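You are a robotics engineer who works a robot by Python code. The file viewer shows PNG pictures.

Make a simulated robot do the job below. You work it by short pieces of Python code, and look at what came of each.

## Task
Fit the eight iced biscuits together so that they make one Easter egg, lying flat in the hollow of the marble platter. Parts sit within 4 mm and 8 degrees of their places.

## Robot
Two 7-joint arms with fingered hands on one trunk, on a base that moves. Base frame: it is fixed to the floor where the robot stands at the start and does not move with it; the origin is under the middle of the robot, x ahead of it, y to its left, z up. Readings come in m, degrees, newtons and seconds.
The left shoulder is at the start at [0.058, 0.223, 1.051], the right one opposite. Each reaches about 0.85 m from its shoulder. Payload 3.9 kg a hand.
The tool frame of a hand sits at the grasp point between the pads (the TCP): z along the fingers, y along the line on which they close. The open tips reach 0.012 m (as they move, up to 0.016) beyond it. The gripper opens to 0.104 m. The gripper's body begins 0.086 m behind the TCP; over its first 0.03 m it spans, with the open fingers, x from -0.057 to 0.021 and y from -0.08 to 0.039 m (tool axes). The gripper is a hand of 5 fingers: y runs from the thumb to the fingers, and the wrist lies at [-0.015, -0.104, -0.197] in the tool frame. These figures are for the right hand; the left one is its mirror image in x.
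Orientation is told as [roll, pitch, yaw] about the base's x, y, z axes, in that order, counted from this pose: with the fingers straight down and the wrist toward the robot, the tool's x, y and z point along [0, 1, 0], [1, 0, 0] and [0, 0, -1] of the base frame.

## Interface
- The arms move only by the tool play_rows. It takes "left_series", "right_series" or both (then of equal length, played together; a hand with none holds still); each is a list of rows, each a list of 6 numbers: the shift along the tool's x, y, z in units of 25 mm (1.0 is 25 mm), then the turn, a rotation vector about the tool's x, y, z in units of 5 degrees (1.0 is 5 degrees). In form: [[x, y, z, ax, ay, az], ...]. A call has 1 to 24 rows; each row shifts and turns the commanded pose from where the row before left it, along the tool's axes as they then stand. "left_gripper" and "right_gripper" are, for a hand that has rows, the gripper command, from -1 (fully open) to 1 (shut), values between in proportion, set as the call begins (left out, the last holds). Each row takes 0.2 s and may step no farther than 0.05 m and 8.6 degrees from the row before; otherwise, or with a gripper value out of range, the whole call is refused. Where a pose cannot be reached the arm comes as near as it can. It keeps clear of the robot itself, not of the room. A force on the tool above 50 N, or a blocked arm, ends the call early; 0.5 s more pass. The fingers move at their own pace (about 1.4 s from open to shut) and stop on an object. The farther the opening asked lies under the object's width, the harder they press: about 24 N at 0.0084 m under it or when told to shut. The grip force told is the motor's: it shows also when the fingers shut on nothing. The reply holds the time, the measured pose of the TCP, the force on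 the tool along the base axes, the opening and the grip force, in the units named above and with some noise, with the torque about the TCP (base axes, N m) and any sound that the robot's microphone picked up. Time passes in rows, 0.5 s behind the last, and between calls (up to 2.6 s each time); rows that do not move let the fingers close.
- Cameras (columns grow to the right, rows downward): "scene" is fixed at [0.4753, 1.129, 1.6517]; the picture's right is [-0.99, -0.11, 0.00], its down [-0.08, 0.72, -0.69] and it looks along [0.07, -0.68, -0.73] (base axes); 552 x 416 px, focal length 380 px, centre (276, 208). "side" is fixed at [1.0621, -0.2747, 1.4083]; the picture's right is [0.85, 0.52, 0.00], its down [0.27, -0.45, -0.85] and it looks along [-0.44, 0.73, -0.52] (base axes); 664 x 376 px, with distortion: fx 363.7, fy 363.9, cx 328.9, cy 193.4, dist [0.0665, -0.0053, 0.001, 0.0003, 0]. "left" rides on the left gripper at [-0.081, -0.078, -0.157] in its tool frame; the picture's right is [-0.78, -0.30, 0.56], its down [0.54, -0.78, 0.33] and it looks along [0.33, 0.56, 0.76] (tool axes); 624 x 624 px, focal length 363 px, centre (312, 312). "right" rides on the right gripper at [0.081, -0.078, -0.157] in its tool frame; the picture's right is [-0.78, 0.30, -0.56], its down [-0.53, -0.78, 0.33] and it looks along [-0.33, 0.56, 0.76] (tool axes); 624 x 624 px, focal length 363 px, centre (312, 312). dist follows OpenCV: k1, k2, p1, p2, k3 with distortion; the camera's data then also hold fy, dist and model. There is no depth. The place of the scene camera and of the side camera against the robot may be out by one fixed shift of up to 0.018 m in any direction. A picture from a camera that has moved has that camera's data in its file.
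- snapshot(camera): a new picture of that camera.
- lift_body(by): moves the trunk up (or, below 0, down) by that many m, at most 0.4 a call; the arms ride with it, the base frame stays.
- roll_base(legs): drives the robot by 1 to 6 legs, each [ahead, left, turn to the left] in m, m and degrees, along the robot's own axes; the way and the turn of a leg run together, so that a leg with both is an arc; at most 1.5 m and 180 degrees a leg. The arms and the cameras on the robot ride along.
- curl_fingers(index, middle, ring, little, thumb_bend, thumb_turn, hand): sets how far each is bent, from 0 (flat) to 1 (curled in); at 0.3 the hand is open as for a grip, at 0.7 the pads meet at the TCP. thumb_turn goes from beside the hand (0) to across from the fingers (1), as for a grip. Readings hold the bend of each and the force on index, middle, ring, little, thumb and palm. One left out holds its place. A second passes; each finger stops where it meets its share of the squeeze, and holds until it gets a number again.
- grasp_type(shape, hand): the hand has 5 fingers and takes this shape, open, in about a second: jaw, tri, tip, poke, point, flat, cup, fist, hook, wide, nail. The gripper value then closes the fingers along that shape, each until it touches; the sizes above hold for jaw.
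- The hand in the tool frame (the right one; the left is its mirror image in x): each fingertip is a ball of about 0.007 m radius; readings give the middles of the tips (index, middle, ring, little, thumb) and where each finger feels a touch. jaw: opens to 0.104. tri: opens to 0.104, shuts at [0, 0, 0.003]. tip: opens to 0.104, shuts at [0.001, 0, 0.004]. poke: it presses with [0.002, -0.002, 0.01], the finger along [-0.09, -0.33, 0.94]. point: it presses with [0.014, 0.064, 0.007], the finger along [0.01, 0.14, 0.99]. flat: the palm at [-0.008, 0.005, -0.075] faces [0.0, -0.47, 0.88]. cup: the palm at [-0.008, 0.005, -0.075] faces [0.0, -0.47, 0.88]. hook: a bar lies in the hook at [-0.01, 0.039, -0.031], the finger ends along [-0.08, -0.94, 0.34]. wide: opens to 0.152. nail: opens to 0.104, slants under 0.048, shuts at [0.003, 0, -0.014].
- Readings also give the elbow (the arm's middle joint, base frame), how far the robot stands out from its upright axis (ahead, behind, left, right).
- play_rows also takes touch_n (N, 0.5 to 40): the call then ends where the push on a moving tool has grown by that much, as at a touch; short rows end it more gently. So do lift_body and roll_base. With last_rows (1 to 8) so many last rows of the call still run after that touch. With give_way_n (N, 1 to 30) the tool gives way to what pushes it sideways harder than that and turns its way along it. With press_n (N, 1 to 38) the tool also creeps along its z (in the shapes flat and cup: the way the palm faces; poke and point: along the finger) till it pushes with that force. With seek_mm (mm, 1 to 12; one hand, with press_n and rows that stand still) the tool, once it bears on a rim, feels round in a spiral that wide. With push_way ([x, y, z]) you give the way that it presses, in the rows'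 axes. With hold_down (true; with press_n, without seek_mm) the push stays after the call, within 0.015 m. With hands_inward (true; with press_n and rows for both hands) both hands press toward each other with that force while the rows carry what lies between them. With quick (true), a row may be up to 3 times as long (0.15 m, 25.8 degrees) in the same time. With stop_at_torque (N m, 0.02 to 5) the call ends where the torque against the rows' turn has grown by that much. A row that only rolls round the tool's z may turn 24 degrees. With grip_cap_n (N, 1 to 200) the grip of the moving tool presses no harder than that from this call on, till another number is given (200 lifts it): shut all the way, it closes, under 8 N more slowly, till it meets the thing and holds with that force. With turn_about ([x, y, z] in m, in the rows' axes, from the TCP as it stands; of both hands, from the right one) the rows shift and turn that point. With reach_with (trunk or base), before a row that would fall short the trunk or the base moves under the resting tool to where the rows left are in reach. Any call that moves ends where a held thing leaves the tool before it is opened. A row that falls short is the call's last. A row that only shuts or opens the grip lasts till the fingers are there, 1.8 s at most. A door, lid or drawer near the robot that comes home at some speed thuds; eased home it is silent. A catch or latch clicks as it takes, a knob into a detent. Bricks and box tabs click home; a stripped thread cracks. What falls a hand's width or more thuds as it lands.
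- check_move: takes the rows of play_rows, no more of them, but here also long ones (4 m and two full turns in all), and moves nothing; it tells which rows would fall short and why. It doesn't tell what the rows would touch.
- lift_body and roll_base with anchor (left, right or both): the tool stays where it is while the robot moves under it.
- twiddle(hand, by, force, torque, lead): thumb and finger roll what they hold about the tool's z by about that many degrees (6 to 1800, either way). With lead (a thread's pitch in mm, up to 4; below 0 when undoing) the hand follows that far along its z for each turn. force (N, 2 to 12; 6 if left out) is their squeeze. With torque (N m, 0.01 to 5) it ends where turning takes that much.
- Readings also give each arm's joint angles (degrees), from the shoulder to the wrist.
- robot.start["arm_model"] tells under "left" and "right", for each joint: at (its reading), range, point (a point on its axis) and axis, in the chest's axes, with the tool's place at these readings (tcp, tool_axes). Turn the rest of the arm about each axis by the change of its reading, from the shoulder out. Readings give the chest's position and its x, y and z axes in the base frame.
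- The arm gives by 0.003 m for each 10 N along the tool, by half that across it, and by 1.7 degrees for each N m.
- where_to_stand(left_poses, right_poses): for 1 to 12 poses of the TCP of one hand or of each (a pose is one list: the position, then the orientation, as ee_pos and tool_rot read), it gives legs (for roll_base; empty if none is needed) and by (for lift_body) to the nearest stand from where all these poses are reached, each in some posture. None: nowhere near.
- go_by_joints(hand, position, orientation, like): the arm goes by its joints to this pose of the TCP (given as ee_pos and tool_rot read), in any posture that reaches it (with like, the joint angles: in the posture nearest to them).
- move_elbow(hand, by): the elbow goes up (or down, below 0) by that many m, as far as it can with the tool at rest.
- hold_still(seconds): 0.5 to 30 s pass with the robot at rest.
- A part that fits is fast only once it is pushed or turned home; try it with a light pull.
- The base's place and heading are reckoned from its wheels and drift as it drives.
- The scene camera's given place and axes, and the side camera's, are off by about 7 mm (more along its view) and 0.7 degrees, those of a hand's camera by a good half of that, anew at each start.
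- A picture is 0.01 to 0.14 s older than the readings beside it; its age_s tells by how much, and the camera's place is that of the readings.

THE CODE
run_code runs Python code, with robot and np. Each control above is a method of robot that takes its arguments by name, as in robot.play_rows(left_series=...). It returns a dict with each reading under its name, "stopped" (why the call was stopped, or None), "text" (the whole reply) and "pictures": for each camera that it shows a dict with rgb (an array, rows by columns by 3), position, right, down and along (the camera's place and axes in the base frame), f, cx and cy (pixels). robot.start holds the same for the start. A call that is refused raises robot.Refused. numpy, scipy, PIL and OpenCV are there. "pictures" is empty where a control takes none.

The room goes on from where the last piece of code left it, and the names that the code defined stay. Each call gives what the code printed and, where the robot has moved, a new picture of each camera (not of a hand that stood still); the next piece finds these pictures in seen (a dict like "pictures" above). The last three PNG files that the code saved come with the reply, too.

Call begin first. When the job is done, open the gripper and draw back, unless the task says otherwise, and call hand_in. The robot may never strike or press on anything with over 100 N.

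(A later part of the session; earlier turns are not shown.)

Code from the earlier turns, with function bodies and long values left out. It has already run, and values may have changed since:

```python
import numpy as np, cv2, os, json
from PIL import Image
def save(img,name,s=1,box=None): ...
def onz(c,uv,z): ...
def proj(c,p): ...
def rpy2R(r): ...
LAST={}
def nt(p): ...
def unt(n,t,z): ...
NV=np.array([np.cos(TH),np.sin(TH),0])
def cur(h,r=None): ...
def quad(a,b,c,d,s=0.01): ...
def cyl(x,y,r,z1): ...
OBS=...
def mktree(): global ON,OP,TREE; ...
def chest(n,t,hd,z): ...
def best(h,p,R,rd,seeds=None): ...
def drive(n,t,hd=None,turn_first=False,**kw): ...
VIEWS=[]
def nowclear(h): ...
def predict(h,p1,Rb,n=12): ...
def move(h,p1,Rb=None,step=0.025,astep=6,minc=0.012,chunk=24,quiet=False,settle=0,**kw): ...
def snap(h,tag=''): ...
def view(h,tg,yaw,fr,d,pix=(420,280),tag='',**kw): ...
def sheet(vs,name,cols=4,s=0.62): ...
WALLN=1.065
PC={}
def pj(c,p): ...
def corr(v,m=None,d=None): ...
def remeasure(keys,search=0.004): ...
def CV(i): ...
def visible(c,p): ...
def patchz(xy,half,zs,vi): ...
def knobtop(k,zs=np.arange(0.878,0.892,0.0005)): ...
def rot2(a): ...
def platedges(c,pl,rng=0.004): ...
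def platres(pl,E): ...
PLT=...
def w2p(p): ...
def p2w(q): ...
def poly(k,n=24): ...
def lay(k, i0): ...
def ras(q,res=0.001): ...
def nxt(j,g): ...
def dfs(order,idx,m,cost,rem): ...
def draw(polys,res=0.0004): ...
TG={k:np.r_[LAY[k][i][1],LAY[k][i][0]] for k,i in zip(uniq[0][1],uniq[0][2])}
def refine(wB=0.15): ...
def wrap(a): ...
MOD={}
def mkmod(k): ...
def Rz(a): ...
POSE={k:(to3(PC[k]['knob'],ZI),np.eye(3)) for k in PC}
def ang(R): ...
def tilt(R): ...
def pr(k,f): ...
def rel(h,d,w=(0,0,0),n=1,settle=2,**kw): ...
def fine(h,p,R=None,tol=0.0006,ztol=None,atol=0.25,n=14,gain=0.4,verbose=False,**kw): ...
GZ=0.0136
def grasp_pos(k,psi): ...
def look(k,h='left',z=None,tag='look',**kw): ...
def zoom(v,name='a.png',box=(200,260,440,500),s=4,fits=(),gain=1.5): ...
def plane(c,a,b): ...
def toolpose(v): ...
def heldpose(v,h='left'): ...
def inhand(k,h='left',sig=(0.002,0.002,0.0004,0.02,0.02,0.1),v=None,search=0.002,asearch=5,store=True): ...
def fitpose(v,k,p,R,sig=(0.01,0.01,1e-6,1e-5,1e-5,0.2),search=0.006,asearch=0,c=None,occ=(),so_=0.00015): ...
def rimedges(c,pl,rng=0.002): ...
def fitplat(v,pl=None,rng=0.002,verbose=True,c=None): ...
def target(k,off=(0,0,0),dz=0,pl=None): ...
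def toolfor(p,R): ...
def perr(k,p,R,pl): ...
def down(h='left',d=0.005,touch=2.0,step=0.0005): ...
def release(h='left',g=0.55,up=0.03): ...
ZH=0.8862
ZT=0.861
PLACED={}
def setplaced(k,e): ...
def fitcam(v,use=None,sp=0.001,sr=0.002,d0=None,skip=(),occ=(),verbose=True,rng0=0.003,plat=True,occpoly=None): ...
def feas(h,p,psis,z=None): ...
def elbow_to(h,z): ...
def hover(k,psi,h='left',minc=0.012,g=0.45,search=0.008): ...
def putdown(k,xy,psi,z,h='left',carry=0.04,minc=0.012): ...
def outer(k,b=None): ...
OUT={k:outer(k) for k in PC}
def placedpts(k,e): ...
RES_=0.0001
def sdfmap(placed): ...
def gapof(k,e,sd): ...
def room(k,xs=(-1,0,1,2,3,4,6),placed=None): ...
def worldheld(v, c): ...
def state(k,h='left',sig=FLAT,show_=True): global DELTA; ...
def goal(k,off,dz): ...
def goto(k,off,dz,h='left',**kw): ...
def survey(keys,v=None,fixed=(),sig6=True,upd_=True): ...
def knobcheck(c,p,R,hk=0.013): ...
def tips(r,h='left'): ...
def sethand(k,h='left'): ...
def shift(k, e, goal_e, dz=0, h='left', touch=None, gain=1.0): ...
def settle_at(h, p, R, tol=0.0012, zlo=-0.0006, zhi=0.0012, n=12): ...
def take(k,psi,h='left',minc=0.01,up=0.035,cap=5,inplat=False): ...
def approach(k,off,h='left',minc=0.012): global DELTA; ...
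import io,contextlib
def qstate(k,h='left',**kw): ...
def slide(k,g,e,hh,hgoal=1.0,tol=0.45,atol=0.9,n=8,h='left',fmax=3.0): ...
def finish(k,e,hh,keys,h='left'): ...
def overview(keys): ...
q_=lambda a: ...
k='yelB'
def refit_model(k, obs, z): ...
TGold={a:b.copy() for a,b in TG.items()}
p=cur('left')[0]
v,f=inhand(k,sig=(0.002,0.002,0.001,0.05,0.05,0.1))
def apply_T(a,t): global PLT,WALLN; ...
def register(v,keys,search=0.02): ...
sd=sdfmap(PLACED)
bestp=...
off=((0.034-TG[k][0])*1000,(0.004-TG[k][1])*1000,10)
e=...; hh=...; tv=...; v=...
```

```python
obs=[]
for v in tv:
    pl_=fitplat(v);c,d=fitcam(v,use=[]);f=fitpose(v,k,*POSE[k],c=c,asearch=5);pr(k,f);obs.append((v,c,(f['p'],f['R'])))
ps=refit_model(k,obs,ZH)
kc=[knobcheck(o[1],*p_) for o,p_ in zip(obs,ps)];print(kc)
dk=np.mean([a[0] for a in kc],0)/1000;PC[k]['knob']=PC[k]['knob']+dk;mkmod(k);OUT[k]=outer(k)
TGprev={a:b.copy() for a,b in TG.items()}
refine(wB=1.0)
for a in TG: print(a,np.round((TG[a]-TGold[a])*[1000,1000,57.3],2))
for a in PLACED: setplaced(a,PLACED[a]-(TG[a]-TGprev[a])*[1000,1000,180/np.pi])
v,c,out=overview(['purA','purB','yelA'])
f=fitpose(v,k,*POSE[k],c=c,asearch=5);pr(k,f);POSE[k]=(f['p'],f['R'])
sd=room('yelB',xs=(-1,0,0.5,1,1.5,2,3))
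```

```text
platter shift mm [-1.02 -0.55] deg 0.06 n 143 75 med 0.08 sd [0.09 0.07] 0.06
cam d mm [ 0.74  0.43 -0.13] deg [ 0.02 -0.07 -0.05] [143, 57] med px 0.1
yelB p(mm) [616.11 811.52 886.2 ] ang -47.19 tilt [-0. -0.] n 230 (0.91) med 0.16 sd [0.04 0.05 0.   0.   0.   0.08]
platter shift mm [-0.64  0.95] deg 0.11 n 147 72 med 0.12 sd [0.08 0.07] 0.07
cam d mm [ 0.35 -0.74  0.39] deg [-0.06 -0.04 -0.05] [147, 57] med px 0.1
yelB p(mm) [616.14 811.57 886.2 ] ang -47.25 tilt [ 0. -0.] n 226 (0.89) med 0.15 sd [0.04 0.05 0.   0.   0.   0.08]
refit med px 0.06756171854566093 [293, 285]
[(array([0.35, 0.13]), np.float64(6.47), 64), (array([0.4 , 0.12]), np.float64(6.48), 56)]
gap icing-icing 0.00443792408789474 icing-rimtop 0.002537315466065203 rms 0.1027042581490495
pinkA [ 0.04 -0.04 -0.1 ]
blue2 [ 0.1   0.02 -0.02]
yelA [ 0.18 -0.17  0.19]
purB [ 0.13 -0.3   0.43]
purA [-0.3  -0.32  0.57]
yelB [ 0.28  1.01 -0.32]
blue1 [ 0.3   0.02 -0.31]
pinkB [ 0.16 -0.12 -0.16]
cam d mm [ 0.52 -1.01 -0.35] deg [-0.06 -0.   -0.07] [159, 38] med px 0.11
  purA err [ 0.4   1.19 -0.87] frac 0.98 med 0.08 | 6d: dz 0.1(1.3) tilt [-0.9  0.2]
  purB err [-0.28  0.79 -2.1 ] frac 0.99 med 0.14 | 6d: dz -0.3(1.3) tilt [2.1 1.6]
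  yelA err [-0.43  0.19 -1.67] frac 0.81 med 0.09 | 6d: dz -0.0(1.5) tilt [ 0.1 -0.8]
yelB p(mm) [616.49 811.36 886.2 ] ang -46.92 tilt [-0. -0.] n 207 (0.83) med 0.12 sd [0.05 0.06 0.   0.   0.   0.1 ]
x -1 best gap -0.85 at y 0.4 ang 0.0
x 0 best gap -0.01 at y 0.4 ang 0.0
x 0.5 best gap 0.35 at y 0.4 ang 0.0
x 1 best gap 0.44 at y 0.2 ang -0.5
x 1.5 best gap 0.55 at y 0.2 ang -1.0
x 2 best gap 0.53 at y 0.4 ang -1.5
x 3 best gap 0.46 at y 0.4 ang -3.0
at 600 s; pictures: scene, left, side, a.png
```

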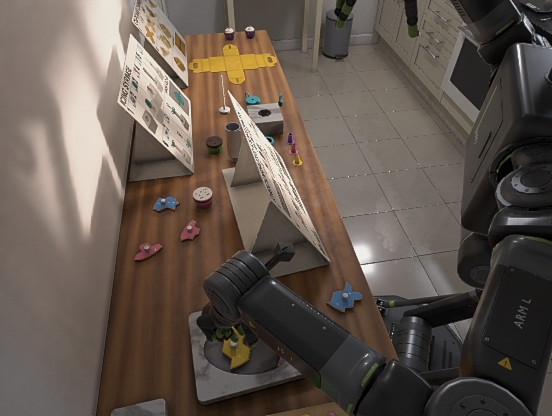

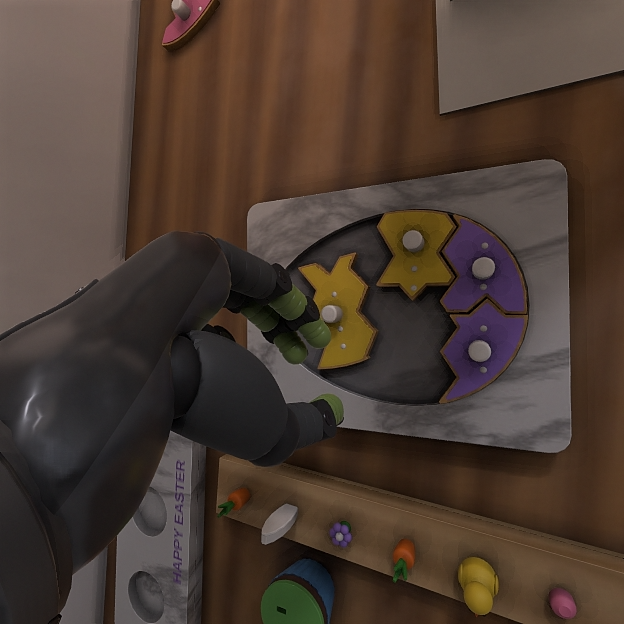

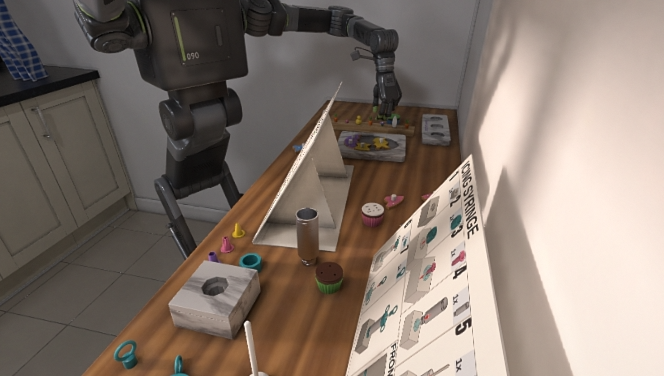

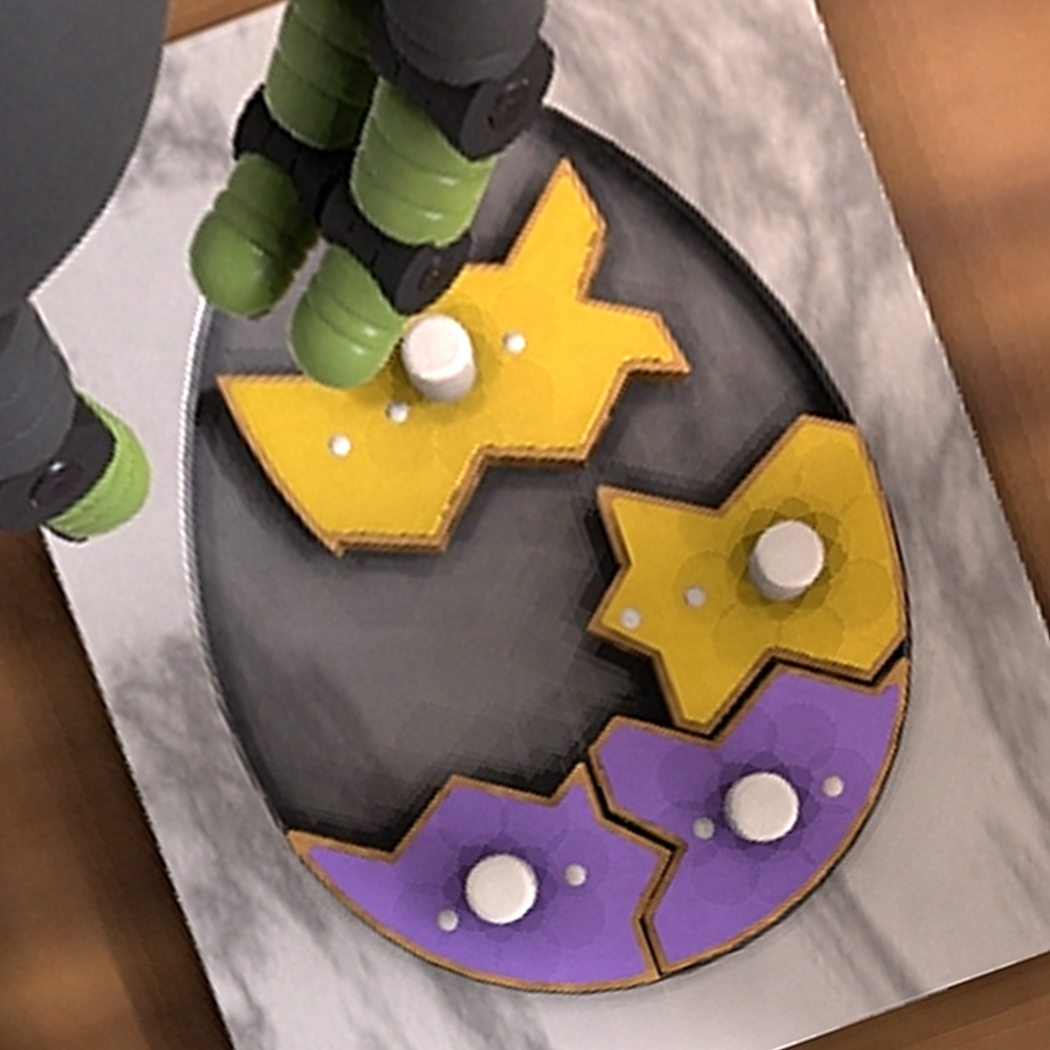

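```python
def sdf_nowall(placed):
    m=np.ones((2100,1600),np.uint8);f=lambda q:np.round(np.c_[0.08-q[:,1],0.105-q[:,0]]/RES_*16).astype(np.int32)
    for kk,e in placed.items(): cv2.fillPoly(m,[f(placedpts(kk,e))],0,shift=4)
    return (cv2.distanceTransform(m,cv2.DIST_L2,cv2.DIST_MASK_PRECISE)-cv2.distanceTransform(1-m,cv2.DIST_L2,cv2.DIST_MASK_PRECISE))*RES_*1000
sdn=sdf_nowall(PLACED);sdw=sdfmap({})
for y in (1,1.5,2,2.5): print(y,max((round(float(gapof(k,(x,y,a),sdn)),2),round(x,1),a) for x in np.arange(0,5,0.2) for a in (-2,-1.5,-1,-0.5,0,0.5)),gapof(k,(2,y,-1),sdw))
psi=-35
v,f=hover(k,psi);v,f=take(k,psi,up=0.03,inplat=True)
off=(2.4,2.0,-1.2)
v,e,hh=approach(k,off)
S6=(0.002,0.002,0.0004,0.04,0.04,0.1)
v,e,hh=state(k,sig=S6)
```

```text
1 (0.72, np.float64(2.0), -1) -0.123756066
1.5 (0.8, np.float64(2.4), -1) -0.62375605
2 (0.86, np.float64(2.8), -1) -1.1115985
2.5 (0.91, np.float64(3.2), -1) -1.6047587
left pos [0.6163, 0.8114, 0.9522] rot [-0.2, 0.0, -35.1] F [0.4, 0.1, -0.1] w 0.0284 q [49.0, 85.8, -66.4, 106.1, 81.2, -37.0, 1.8] elb [0.289, 1.0371, 1.2374] clr (0.107, 'rack', 7) chest [0.0734, 0.5322, 1.259]
yelB p(mm) [616.69 812.43 886.2 ] ang -46.94 tilt [-0.  0.] n 202 (0.81) med 0.15 sd [0.05 0.05 0.   0.   0.   0.11]
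at knob (array([-0.9, -0.6, -0.2]), 1)
grip 0.0053 ([[-8.0, 10.1, 4.0], [8.7, 6.7, 4.6], [0.1, -12.3, 3.6]], [2.0, 2.6, 4.0]) [0.2, 0.0, 0.1]
cam d mm [ 1.25 -1.65 -0.45] deg [-0.03 -0.07  0.03] [105, 30, ('purA', 151), ('purB', 153), ('yelA', 152)] med px 0.17
yelB p(mm) [616.   811.28 886.19] ang -46.27 tilt [-0.  0.] n 147 (0.59) med 0.14 sd [0.13 0.06 0.19 0.   0.   0.1 ]
in tool [-0.49  0.5  13.96]
([[-8.0, 10.1, 4.0], [8.7, 6.7, 4.6], [0.1, -12.3, 3.6]], [2.1, 2.6, 4.2])
yelB p(mm) [613.78 811.54 916.31] ang -46.54 tilt [ 0.04 -0.11] n 163 (0.65) med 0.22 sd [0.06 0.05 0.   0.   0.   0.1 ]
  in tool mm [-0.49  0.41 13.96] change mm [ 0.   -0.08 -0.  ] deg [-0.   -0.    0.24]
left pos [0.5546, 0.8155, 0.9289] rot [0.0, 0.0, -46.3] F [-0.1, -0.1, -0.7] w 0.0061 q [42.3, 92.7, -69.3, 112.1, 92.6, -28.1, -17.4] elb [0.2661, 1.0475, 1.262] clr (0.074, 'rack', 7) chest [0.0734, 0.5323, 1.259]
yelB p(mm) [556.57 816.68 901.47] ang -60.22 tilt [-0.16  0.13] n 155 (0.62) med 0.28 sd [0.07 0.06 0.   0.   0.   0.13]
  in tool mm [-0.65  0.33 13.96] change mm [-0.16 -0.08 -0.  ] deg [-0.01 -0.01  1.47]
cam d mm [ 0.97 -0.33 -1.82] deg [-0.01 -0.04 -0.05] [117, 9, ('purA', 155), ('purB', 153), ('yelA', 127)] med px 0.17
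  ERR [ 4.05  0.91 -2.95] height 13.52 F [-0.6, 0.3, -0.2] [2.0, 2.7, 0.0, 0.1, 4.4]
yelB p(mm) [556.39 816.8  901.62] ang -60.97 tilt [0.53 1.46] n 160 (0.64) med 0.24 sd [0.21 0.05 0.33 0.32 0.51 0.19]
  in tool mm [-0.81  0.23 13.81] change mm [-0.16 -0.11 -0.15] deg [-0.52 -1.42  0.76]
cam d mm [ 1.   -0.33 -1.76] deg [-0.01 -0.04 -0.06] [117, 9, ('purA', 155), ('purB', 154), ('yelA', 126)] med px 0.16
  ERR [ 3.94  1.04 -3.71] height 13.73 F [-0.5, -0.5, -0.6] [2.1, 2.6, 0.0, 0.0, 4.4]
at 617 s; pictures: scene, left, side
```

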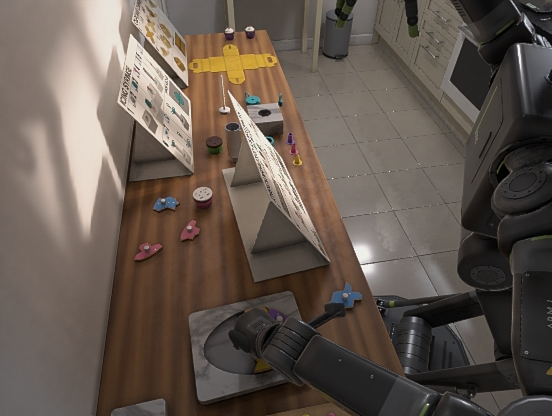

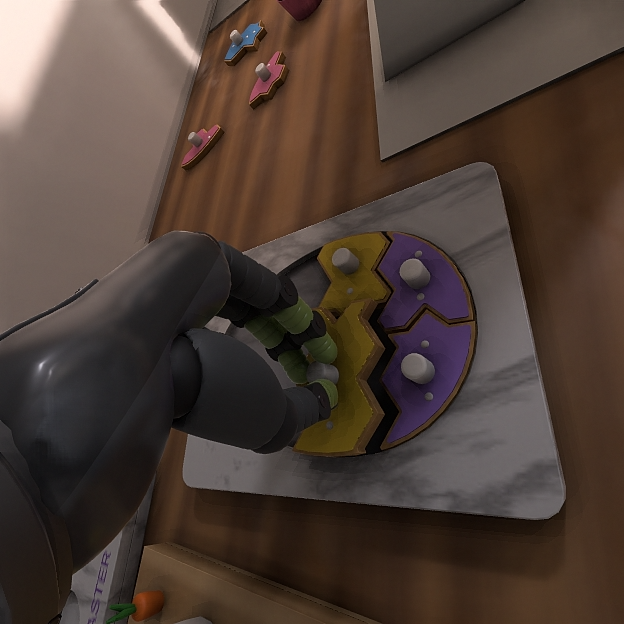

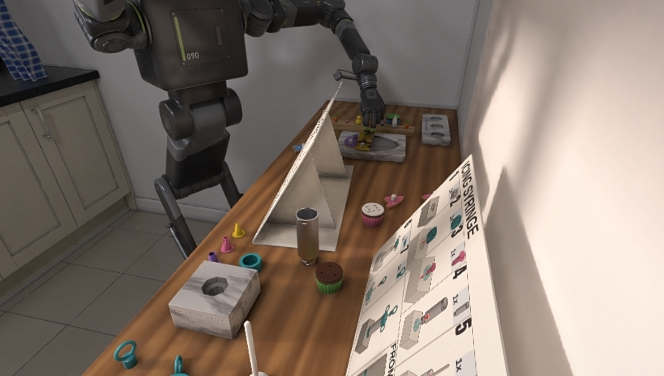

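```python
def q6(k,h='left'):
    with contextlib.redirect_stdout(io.StringIO()): v,e,hh=state(k,h,sig=S6)
    p,R=heldpose(v);t=np.degrees(rot2(PLT[2]).T@R[:2,2])
    print('  ERR',np.round(e,2),'h %.1f'%hh,'tilt',np.round(t,1),'gapN %.2f gapW %.2f'%(gapof(k,e,sdn),gapof(k,e,sdw)),'F',LAST[h+'_ft_force']);return v,e,hh
def align(k,g,e,hh,hgoal,sdx,need,n=10):
    for i in range(n):
        if gapof(k,e,sdx)>need and abs(hh-hgoal)<1.1: return e,hh,True
        shift(k,e,g,dz=hgoal-hh,gain=0.8);v,e,hh=q6(k)
    return e,hh,False
g1=np.array((2.2,1.3,-1.0))
e,hh,ok=align(k,g1,e,hh,10.0,sdn,0.4);print(ok)
if ok:
    shift(k,e,e+(g1-e)*0.3,dz=6.5-hh,touch=2.0);v,e,hh=q6(k)
v=VIEWS[-1];zoom(v,fits=[(k,heldpose(v))],gain=2,box=(230,240,470,480))
```

```text
ERR [ 2.73 -0.06  1.02] h 11.0 tilt [-0.7  3.7] gapN -1.90 gapW 0.57 F [0.7, -0.3, -0.5]
  ERR [ 1.51  1.   -0.53] h 9.8 tilt [-0.8  3.4] gapN 0.66 gapW -0.20 F [-0.9, 1.0, -0.8]
True
  ERR [ 2.76  1.92 -0.69] h 6.8 tilt [-0.5  3.7] gapN 0.65 gapW -1.14 F [0.5, -0.7, -0.4]
at 624 s; pictures: scene, left, side, a.png
```

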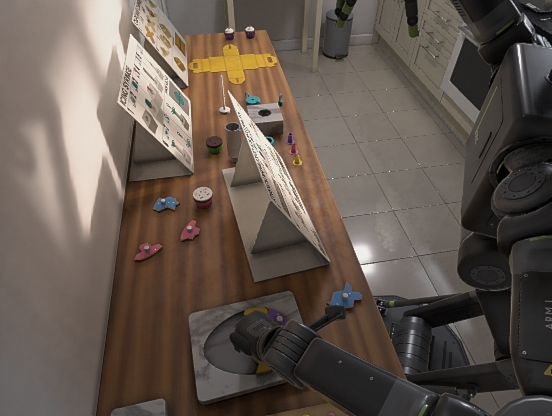

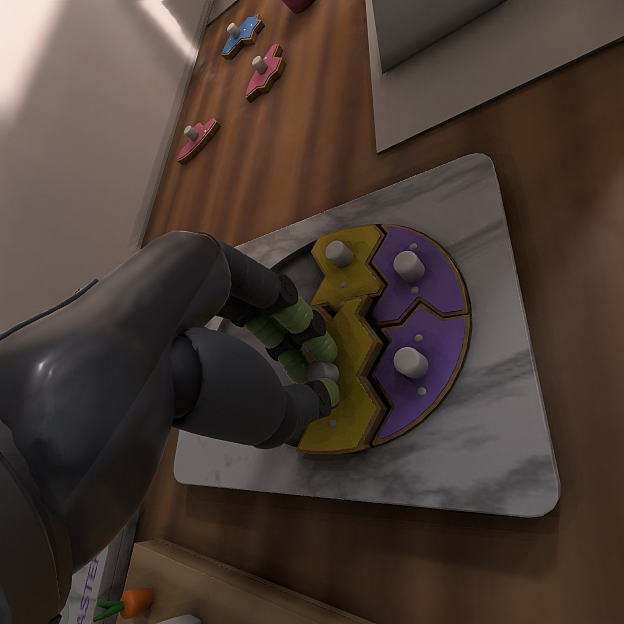

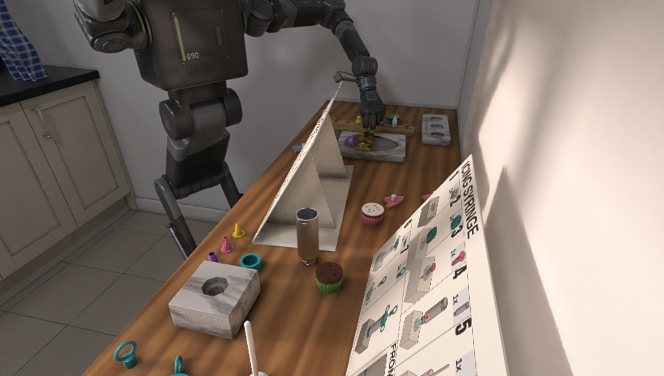

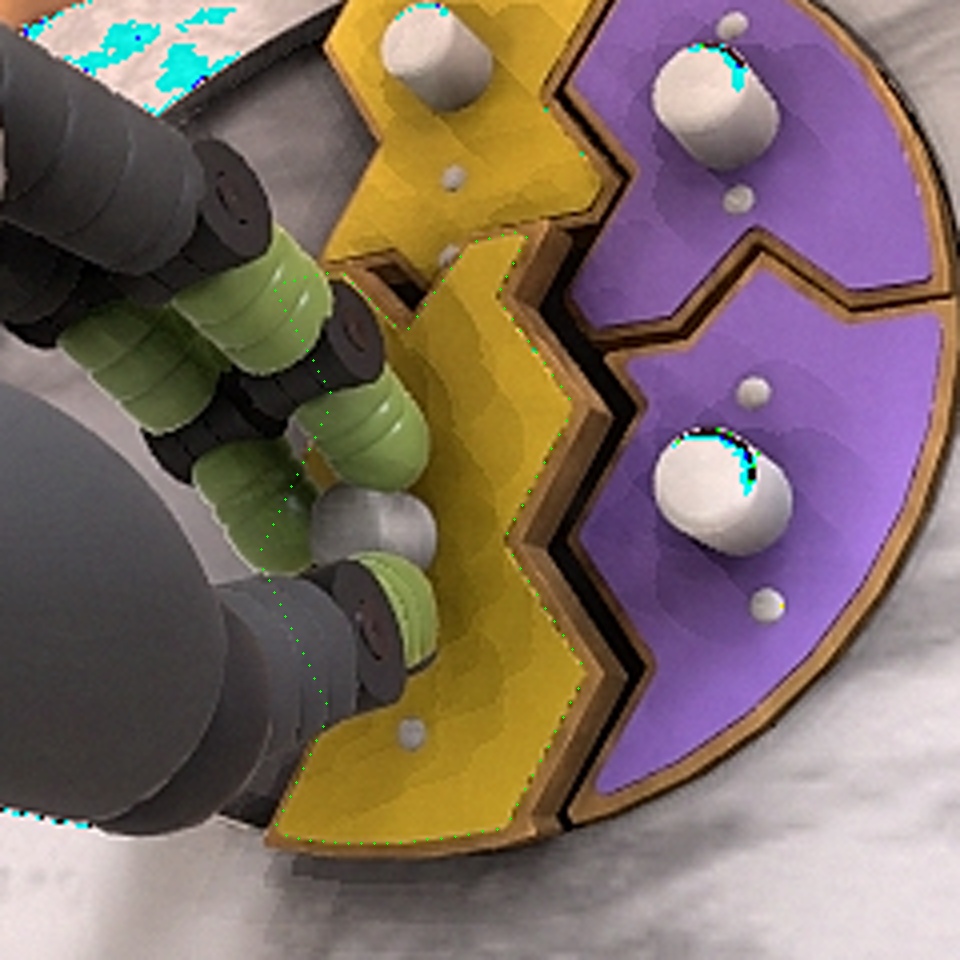

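```python
def zoom(v,name='a.png',box=(200,260,440,500),s=4,fits=(),gain=1.5):
    im=cv2.resize(np.clip(v['rgb'][box[1]:box[3],box[0]:box[2]]*float(gain),0,255).astype(np.uint8),None,fx=s,fy=s,interpolation=cv2.INTER_CUBIC)
    for k_,(p,R) in fits:
        for u in ((proj(corr(v),MOD[k_][0]@R.T+p)-box[:2])*s)[::2]: cv2.circle(im,(int(u[0]),int(u[1])),1,(0,255,0),-1)
    if name: Image.fromarray(im).save(name)
    return im
shift(k,e,e+[-0.4,-0.4,0],dz=-1.3,touch=2.0);v,e,hh=q6(k)
g2=np.array((1.3,0.0,-0.8))
for i in range(4):
    if gapof(k,e,sdw)>0.25: break
    shift(k,e,g2,dz=-0.2,touch=3.0);v,e,hh=q6(k)
zoom(v,fits=[(k,heldpose(v))],gain=1.8,box=(230,240,470,480))
```

```text
ERR [ 2.18  2.03 -0.75] h 5.7 tilt [ 0.1 -2.2] gapN 0.50 gapW -1.19 F [0.3, 0.6, -1.1]
  ERR [ 1.86 -0.3  -3.09] h 5.0 tilt [ 1.5 -0.6] gapN -0.30 gapW 1.01 F [-0.1, 0.4, -0.4]
at 628 s; pictures: scene, left, side, a.png
```

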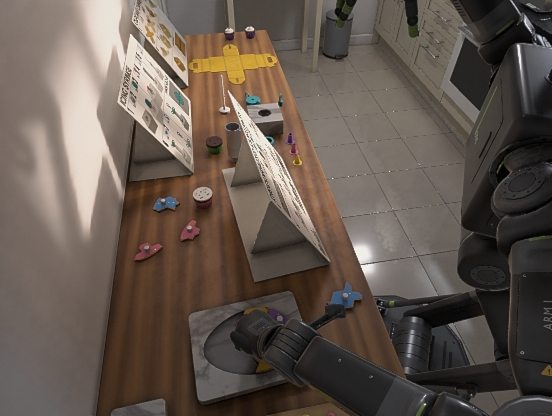

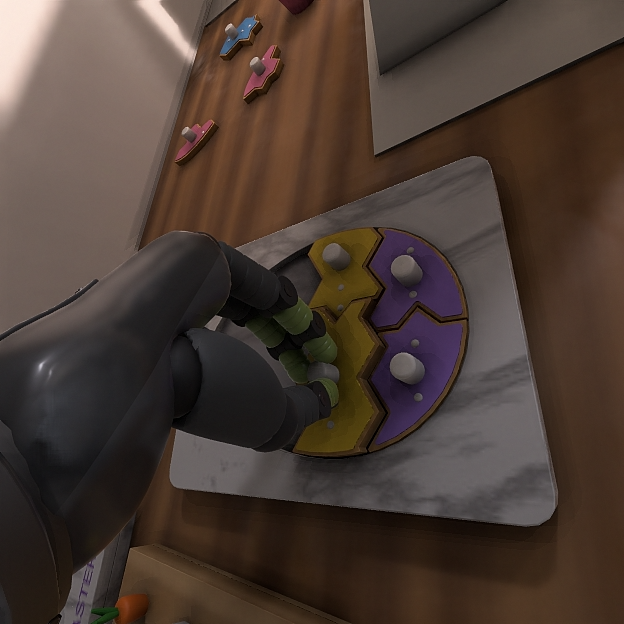

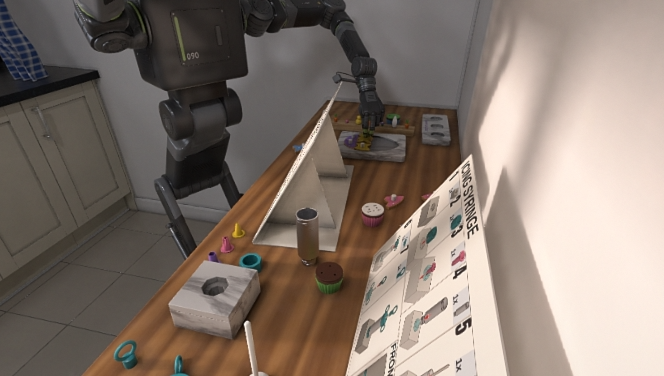

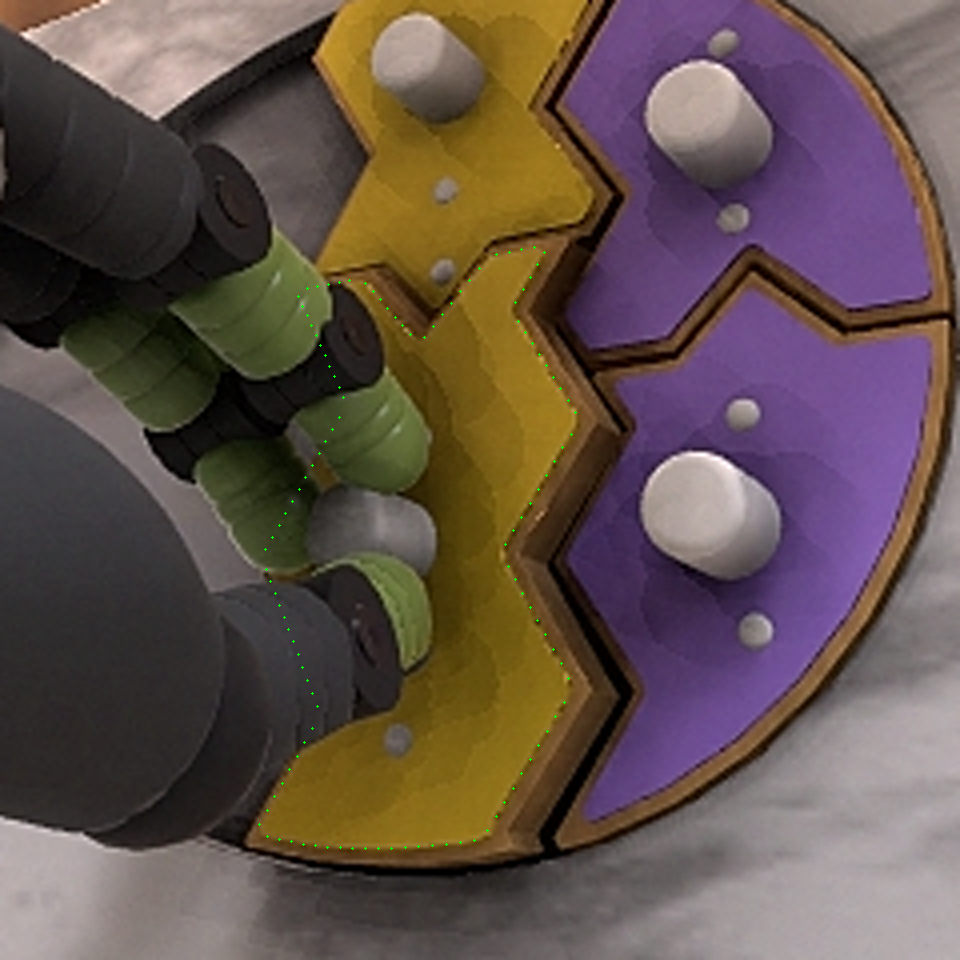

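```python
shift(k,e,np.array((1.2,0.1,-1.2)),dz=1.5-hh,touch=3.0);v,e,hh=q6(k)
for i in range(3):
    shift(k,e,np.array((-0.7,0.0,0.0)),dz=0.8-hh,touch=3.0,gain=0.9);v,e,hh=q6(k)
    if (abs(e[0]+0.7)<0.5 and abs(e[2])<1) or np.linalg.norm(LAST['left_ft_force'][:2])>2.5: break
v,c,out=finish(k,e,hh,['purA','purB','yelA','yelB'])
```

```text
ERR [ 1.22  0.28 -0.38] h 1.8 tilt [ 1.2 -0.2] gapN 0.42 gapW 0.60 F [0.4, 0.1, -0.5]
  ERR [-0.34  0.33 -0.67] h 1.1 tilt [ 0.7 -0.2] gapN -0.67 gapW 0.13 F [-0.1, -0.2, 0.5]
open 0.0249 [0.0, 0.0, 0.0, 0.1, 0.1, 0.0] [-0.2, 0.2, -0.4]
left pos [0.5529, 0.8178, 0.9305] rot [0.0, -0.4, -44.2] F [0.1, 0.0, 0.4] w 0.0249 q [41.2, 93.6, -68.7, 113.6, 89.0, -26.8, -12.1] elb [0.2615, 1.0475, 1.2667] clr (0.075, 'rack', 7) chest [0.0722, 0.5325, 1.2597]
cam d mm [ 0.96 -0.44 -0.46] deg [-0.03 -0.06 -0.11] [159, 37] med px 0.11
  purA err [-0.51  0.2   0.33] frac 0.98 med 0.08 | 6d: dz -0.1(1.3) tilt [-0.6 -0. ]
  purB err [-0.67  0.55 -0.49] frac 0.99 med 0.14 | 6d: dz -0.0(1.2) tilt [2.3 1.4]
  yelA err [-0.76 -0.21 -1.2 ] frac 0.81 med 0.08 | 6d: dz 0.6(1.6) tilt [ 0.4 -0.8]
  yelB err [-1.13  0.31 -0.29] frac 0.80 med 0.06 | 6d: dz 0.3(0.8) tilt [-0.5 -0.1]
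at 639 s; pictures: scene, left, side, a.png
```

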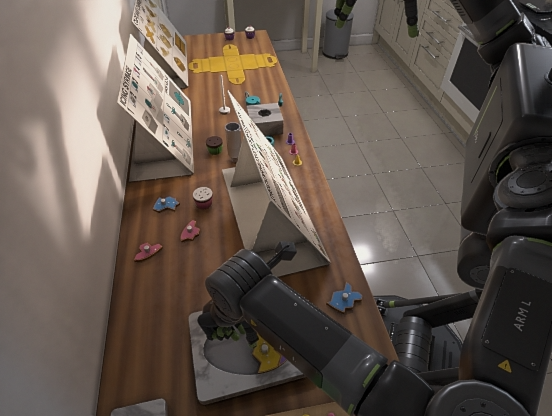

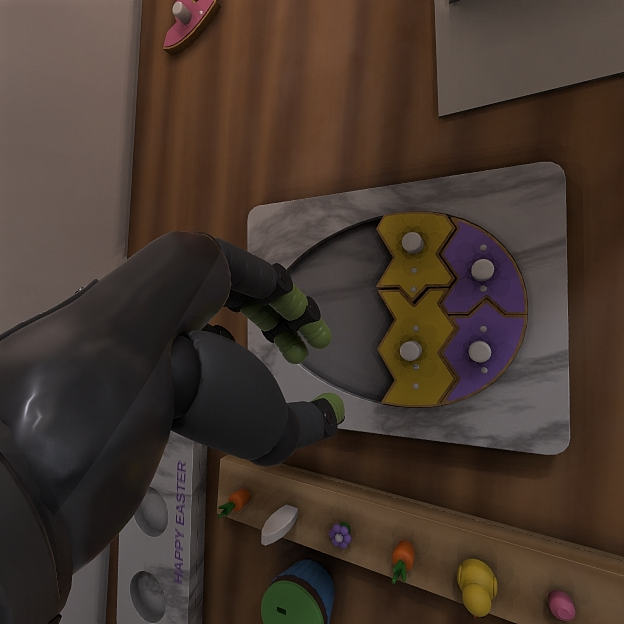

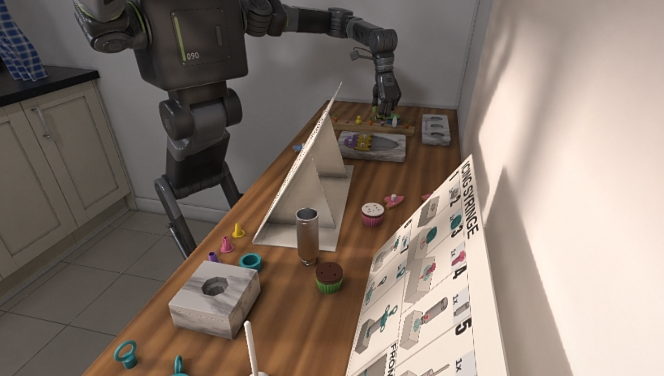

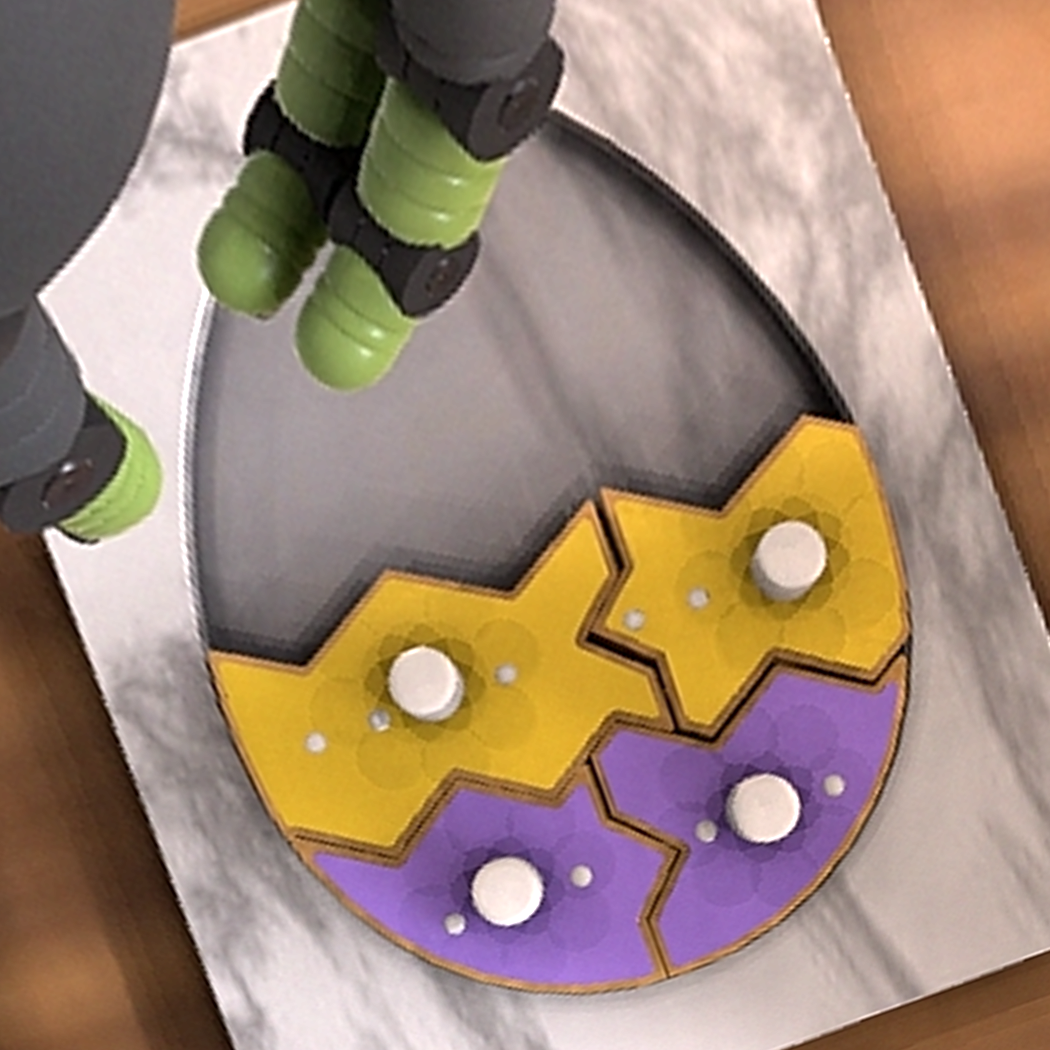

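```python
vr=robot.snapshot(camera='right')['pictures']['right']
save(vr['rgb'],'a.png',3,(0,150,400,450))
print('TL',onz(vr,(74,250),1.137),'BL',onz(vr,(70,414),0.866),'back-left',onz(vr,(62,298),0.864))
print('model TL',OBS['sign'][np.argmax(OBS['sign'][:,2]*5+OBS['sign'][:,1])],'b',OBS['sign_b'][np.argmax(OBS['sign_b'][:,2]*5+OBS['sign_b'][:,1])])
def feas2(rd,p,psis):
    out=[]
    for ps in psis:
        b=best('left',np.array(p),rpy2R([0,0,ps]),rd);out.append('%d:%s'%(ps,'-' if b[1] is None else '%d%s%d'%(b[0]*1000,b[2][1][:4],b[2][2])))
    return ' '.join(out)
for n,t,hd in [(0.30,0.47,-30),(0.31,0.44,-40)]:
    rd=chest(n,t,hd,1.26);print(n,t,hd)
    for kk in ('blue1','pinkB','pinkA'): print(' ',kk,feas2(rd,POSE[kk][0]+[0,0,GZ],range(-80,41,15)))
    print('  Tblue1',feas2(rd,target('blue1',pl=PLT)[0]+[0,0,GZ],range(-80,41,15)))
    print('  stage',feas2(rd,[0.76,0.73,0.884],range(-110,56,15)))
for n,t,hd in [(0.10,0.47,-15),(0.05,0.47,0)]:
    rd=chest(n,t,hd,1.26);print(n,t,hd)
    print('  blue2',feas2(rd,POSE['blue2'][0]+[0,0,GZ],range(-60,91,15)))
    print('  Tblue2',feas2(rd,target('blue2',pl=PLT)[0]+[0,0,GZ],range(-120,1,15)))
```

```text
TL [0.5563 0.6242 1.137 ] BL [0.4256 0.5722 0.866 ] back-left [0.6033 0.6425 0.864 ]
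model TL [0.5512 0.631  1.138 ] b [0.5283 0.6442 1.138 ]
0.3 0.47 -30
  blue1 -80:- -65:- -50:26sign14 -35:31wall5 -20:33wall5 -5:34sign17 10:14sign17 25:- 40:-
  pinkB -80:-18wall0 -65:0wall5 -50:-5wall5 -35:-6wall5 -20:-4wall5 -5:0wall5 10:5wall4 25:10wall4 40:15wall4
  pinkA -80:41cupW6 -65:46cupW6 -50:52cupW6 -35:60cupW6 -20:62sign0 -5:46sign0 10:35sign0 25:29sign0 40:30sign0
  Tblue1 -80:52rack7 -65:52rack7 -50:52rack2 -35:54rack2 -20:58rack2 -5:62rack3 10:53rack5 25:45rack5 40:41rack5
  stage -110:4wall0 -95:26wall0 -80:51wall0 -65:69wall5 -50:65wall5 -35:63wall5 -20:66wall5 -5:71wall5 10:76wall4 25:80wall4 40:81sign0 55:88sign0
0.31 0.44 -40
  blue1 -80:18wall0 -65:37wall5 -50:32wall5 -35:31wall5 -20:33wall5 -5:35cupW7 10:33cupW7 25:34cupW7 40:13sign8
  pinkB -80:-18wall0 -65:0wall5 -50:-5wall5 -35:-6wall5 -20:-4wall5 -5:1wall5 10:6wall4 25:10wall4 40:15wall4
  pinkA -80:41cupW6 -65:46cupW6 -50:53cupW6 -35:60cupW6 -20:62sign0 -5:46sign0 10:35sign0 25:29sign0 40:30sign0
  Tblue1 -80:52rack7 -65:52rack7 -50:52rack2 -35:54rack2 -20:58rack2 -5:62rack3 10:53rack5 25:45rack5 40:41rack5
  stage -110:4wall0 -95:26wall0 -80:51wall0 -65:69wall5 -50:65wall5 -35:63wall5 -20:66wall5 -5:71wall5 10:76wall4 25:80wall4 40:81sign0 55:88sign0
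0.1 0.47 -15
  blue2 -60:33sign4 -45:38sign4 -30:43sign4 -15:50sign4 0:56sign4 15:63sign4 30:68sign3 45:67sign3 60:45sign8 75:19sign8 90:-6sign8
  Tblue2 -120:- -105:- -90:- -75:104rack1 -60:103rack1 -45:105rack1 -30:80sign8 -15:55sign8 0:40sign8
0.05 0.47 0
  blue2 -60:33sign4 -45:38sign4 -30:43sign4 -15:50sign4 0:56sign4 15:63sign4 30:68sign3 45:67sign3 60:45sign8 75:19sign8 90:-6sign8
  Tblue2 -120:- -105:- -90:- -75:- -60:- -45:- -30:- -15:55sign8 0:40sign8
at 639 s; pictures: a.png
```

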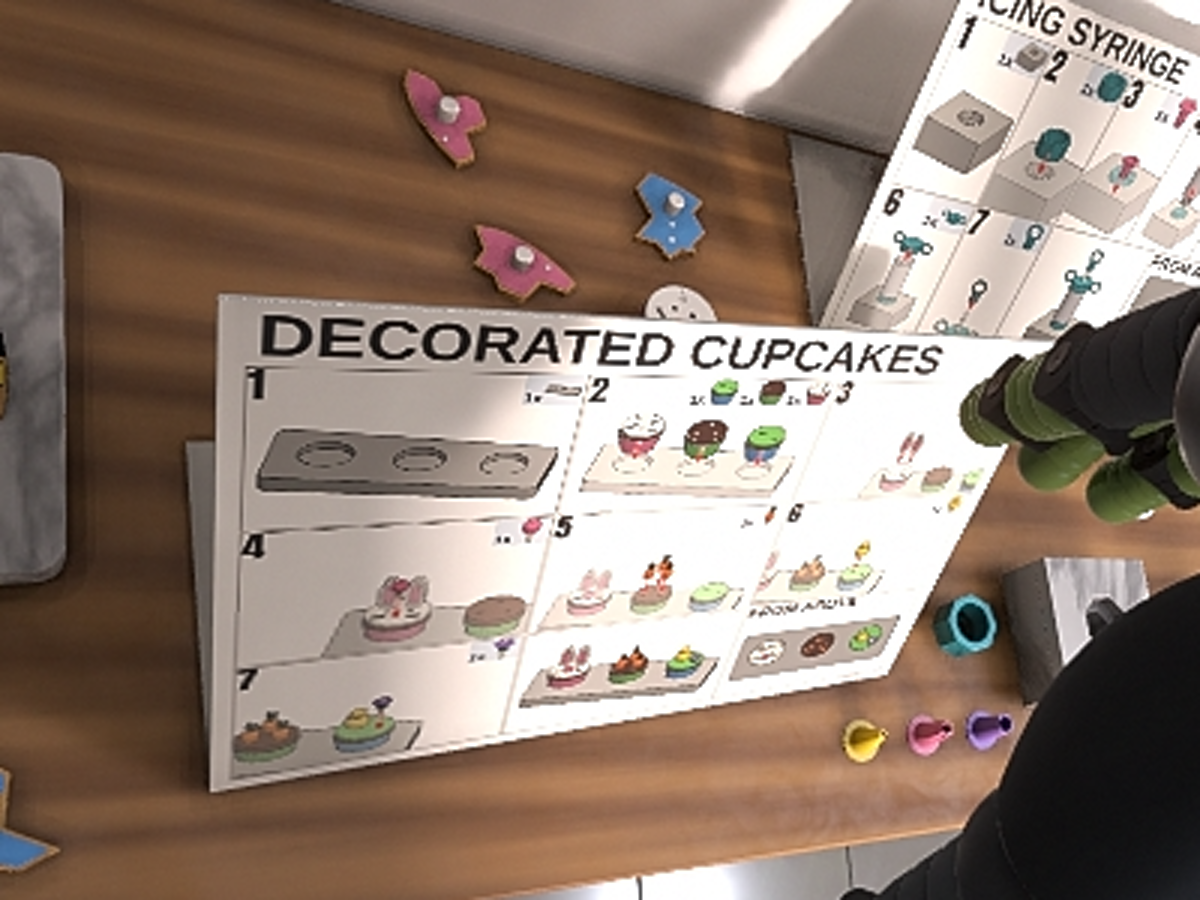

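```python
vw=[v for v in VIEWS if v['tag']=='reg'][-1]
for uv in [(415,5),(305,278)]: print('wall foot',nt(onz(corr(vw),uv,ZT)))
vw=VIEWS[-1]
for uv in [(139,5),(131,240)]: print('wall foot',nt(onz(corr(vw),uv,ZT)))
move('left',[0.62,0.80,1.10],[0,5,-20],chunk=4)
move('left',[0.61,0.80,1.25],[0,0,-15],chunk=4)
if LAST['left_elbow'][2]<1.25: elbow_to('left',1.27)
r=drive(0.24,0.45,-40)
print(nowclear('left'),nt(cur('left')[0]))
r=drive(0.31,0.44)
print(nowclear('left'),nt(cur('left')[0]))
```

```text
wall foot [ 1.1003 -0.0067  0.861 ]
wall foot [1.0832 0.4823 0.861 ]
wall foot [1.0866 0.2721 0.861 ]
wall foot [1.0784 0.5378 0.861 ]
left pos [0.6217, 0.7991, 1.1003] rot [0.2, 5.5, -20.2] F [0.3, 0.2, -0.1] w 0.025 q [60.8, 81.2, -49.2, 110.4, 77.5, -73.5, 23.2] elb [0.3159, 1.0277, 1.2424] clr (0.129, 'sign_b', 8) chest [0.0737, 0.5314, 1.2637]
left pos [0.6084, 0.7995, 1.2486] rot [0.1, -0.1, -14.9] F [-0.1, 0.3, 0.4] w 0.025 q [79.0, 75.8, -40.6, 108.9, 80.3, -95.5, 28.1] elb [0.3432, 1.0132, 1.2627] clr (0.185, 'lwall', 15) chest [0.0737, 0.5317, 1.2638]
stopped: None
left pos [0.6861, 0.5275, 1.2495] rot [0.0, -0.1, -40.6] F [0.9, -0.3, 0.4] w 0.025 gf 0.0 q [79.0, 75.8, -40.6, 108.8, 80.4, -95.6, 28.0] elb [0.5422, 0.8359, 1.2597]
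right pos [0.3601, 0.3296, 1.39] rot [-0.2, 0.1, -41.1] F [-0.5, -0.4, -0.3] w 0.1037 gf 0.2 q [129.0, 8.4, -64.8, 97.2, -84.4, 115.1, -89.5] elb [0.1376, 0.1364, 1.4745]
{'time_s': 645.8, 'robot x, y, heading': [0.1099, 0.4971, -41.0], 'chest position': [0.0892, 0.5172, 1.2635], 'stands out': [0.472, 0.313, 0.612, 0.313], 'trunk travel left (down, up)': [-0.378, 0.014]} [[0.7541, -0.6568, -0.0015], [0.6568, 0.7541, -0.0024], [0.0027, 0.0008, 1.0]]
base nt [0.245  0.4463 0.    ]
(0.138, 'sign_b', 13) [0.8066 0.3137 1.2495]
stopped: None
left pos [0.7535, 0.5403, 1.2472] rot [-0.1, 0.0, -40.6] F [0.2, -0.4, -0.3] w 0.025 gf 0.1 q [79.1, 75.6, -40.6, 108.9, 80.3, -95.7, 28.2] elb [0.605, 0.844, 1.2599]
right pos [0.4272, 0.3387, 1.3922] rot [-0.2, 0.2, -41.1] F [-0.2, 0.5, -0.4] w 0.1037 gf 0.2 q [128.9, 8.6, -64.8, 97.3, -84.3, 115.1, -89.5] elb [0.2037, 0.1472, 1.4763]
{'time_s': 647.5, 'robot x, y, heading': [0.1755, 0.5073, -41.0], 'chest position': [0.1562, 0.5297, 1.2641], 'stands out': [0.474, 0.312, 0.613, 0.312], 'trunk travel left (down, up)': [-0.378, 0.014]} [[0.7548, -0.6559, -0.0025], [0.6559, 0.7548, -0.0035], [0.0042, 0.001, 1.0]]
base nt [0.3108 0.4377 0.    ]
(0.12, 'sign_b', 12) [0.8749 0.3071 1.2472]
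at 648 s; pictures: scene, right, left, side
```

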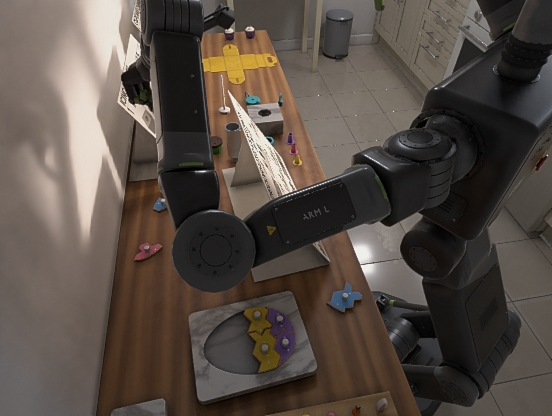

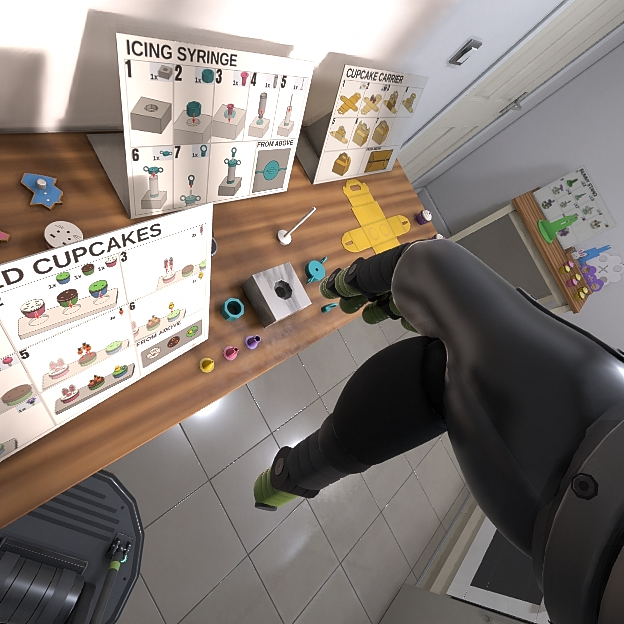

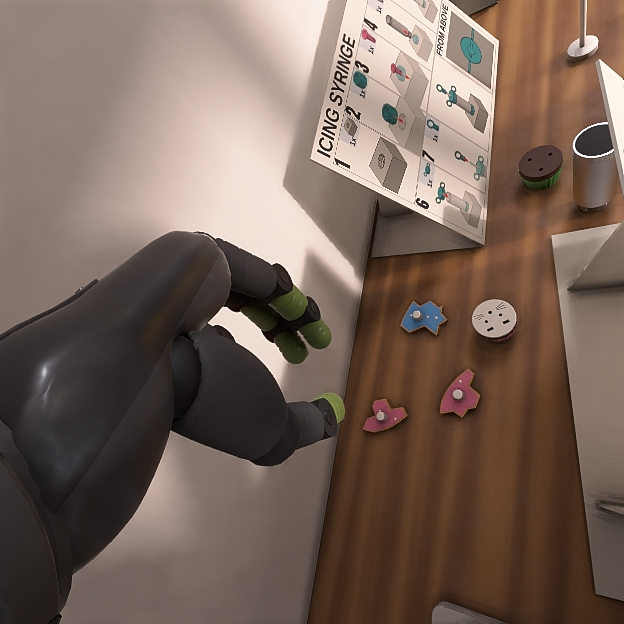

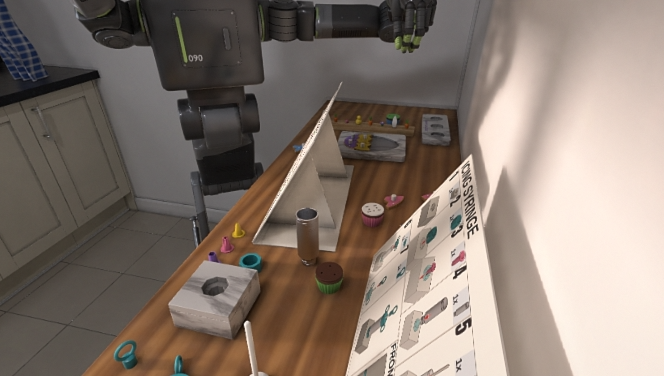

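```python
robot.hold_still(seconds=0.5);v=snap('left','reg');register(v,['blue1','pinkA','pinkB']);c=corr(v)
for uv in [(368,265),(345,400),(308,620)]: print('wall foot',nt(onz(c,uv,ZT)))
cw=onz(c,(494,318),0.9);print('cup',cw,'model',OBS['cupW'][-1]);OBS['cupW']=cyl(*cw[:2],0.027,0.905)
s2a=onz(c,(485,246),0.863);s2b=onz(c,(371,257),0.863);s2t=onz(c,(310,160),1.13);print('sign2',s2a,s2b,s2t)
OBS['sign2side']=quad(s2a,s2b,s2t,s2t);mktree()
k='blue1';psi=-40;p=grasp_pos(k,psi)
for z in (1.15,1.05,0.95,p[2]): print(z,predict('left',np.r_[p[:2],z],rpy2R([0,0,psi])))
```

```text
blue1 not used
pinkA [-0.7 -5.8] -0.69
pinkB [-0.2 -7. ] -0.4
frame turn -0.59 shift [-0.4 -6.4]
wall 1.06813477297536
wall foot [1.0711 0.0393 0.861 ]
wall foot [1.077  0.2888 0.861 ]
wall foot [1.0837 0.6034 0.861 ]
cup [0.7698 0.3916 0.9   ] model [0.7711 0.3921 0.905 ]
sign2 [0.8279 0.2728 0.863 ] [1.0165 0.3226 0.863 ] [0.9707 0.3165 1.13  ]
1.15 (True, (0.034, 'wall', 5), array([ 77.,  52., -51.,  77.,  62., -80.,  18.]))
1.05 (True, (0.034, 'wall', 5), array([ 65.,  54., -53.,  79.,  60., -68.,  21.]))
0.95 (True, (0.032, 'sign_b', 13), array([ 57.,  52., -57.,  75.,  56., -56.,  22.]))
0.8838954929169597 (True, (0.02, 'sign_b', 13), array([ 52.,  49., -59.,  69.,  54., -47.,  22.]))
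at 648 s; pictures: scene, side
```

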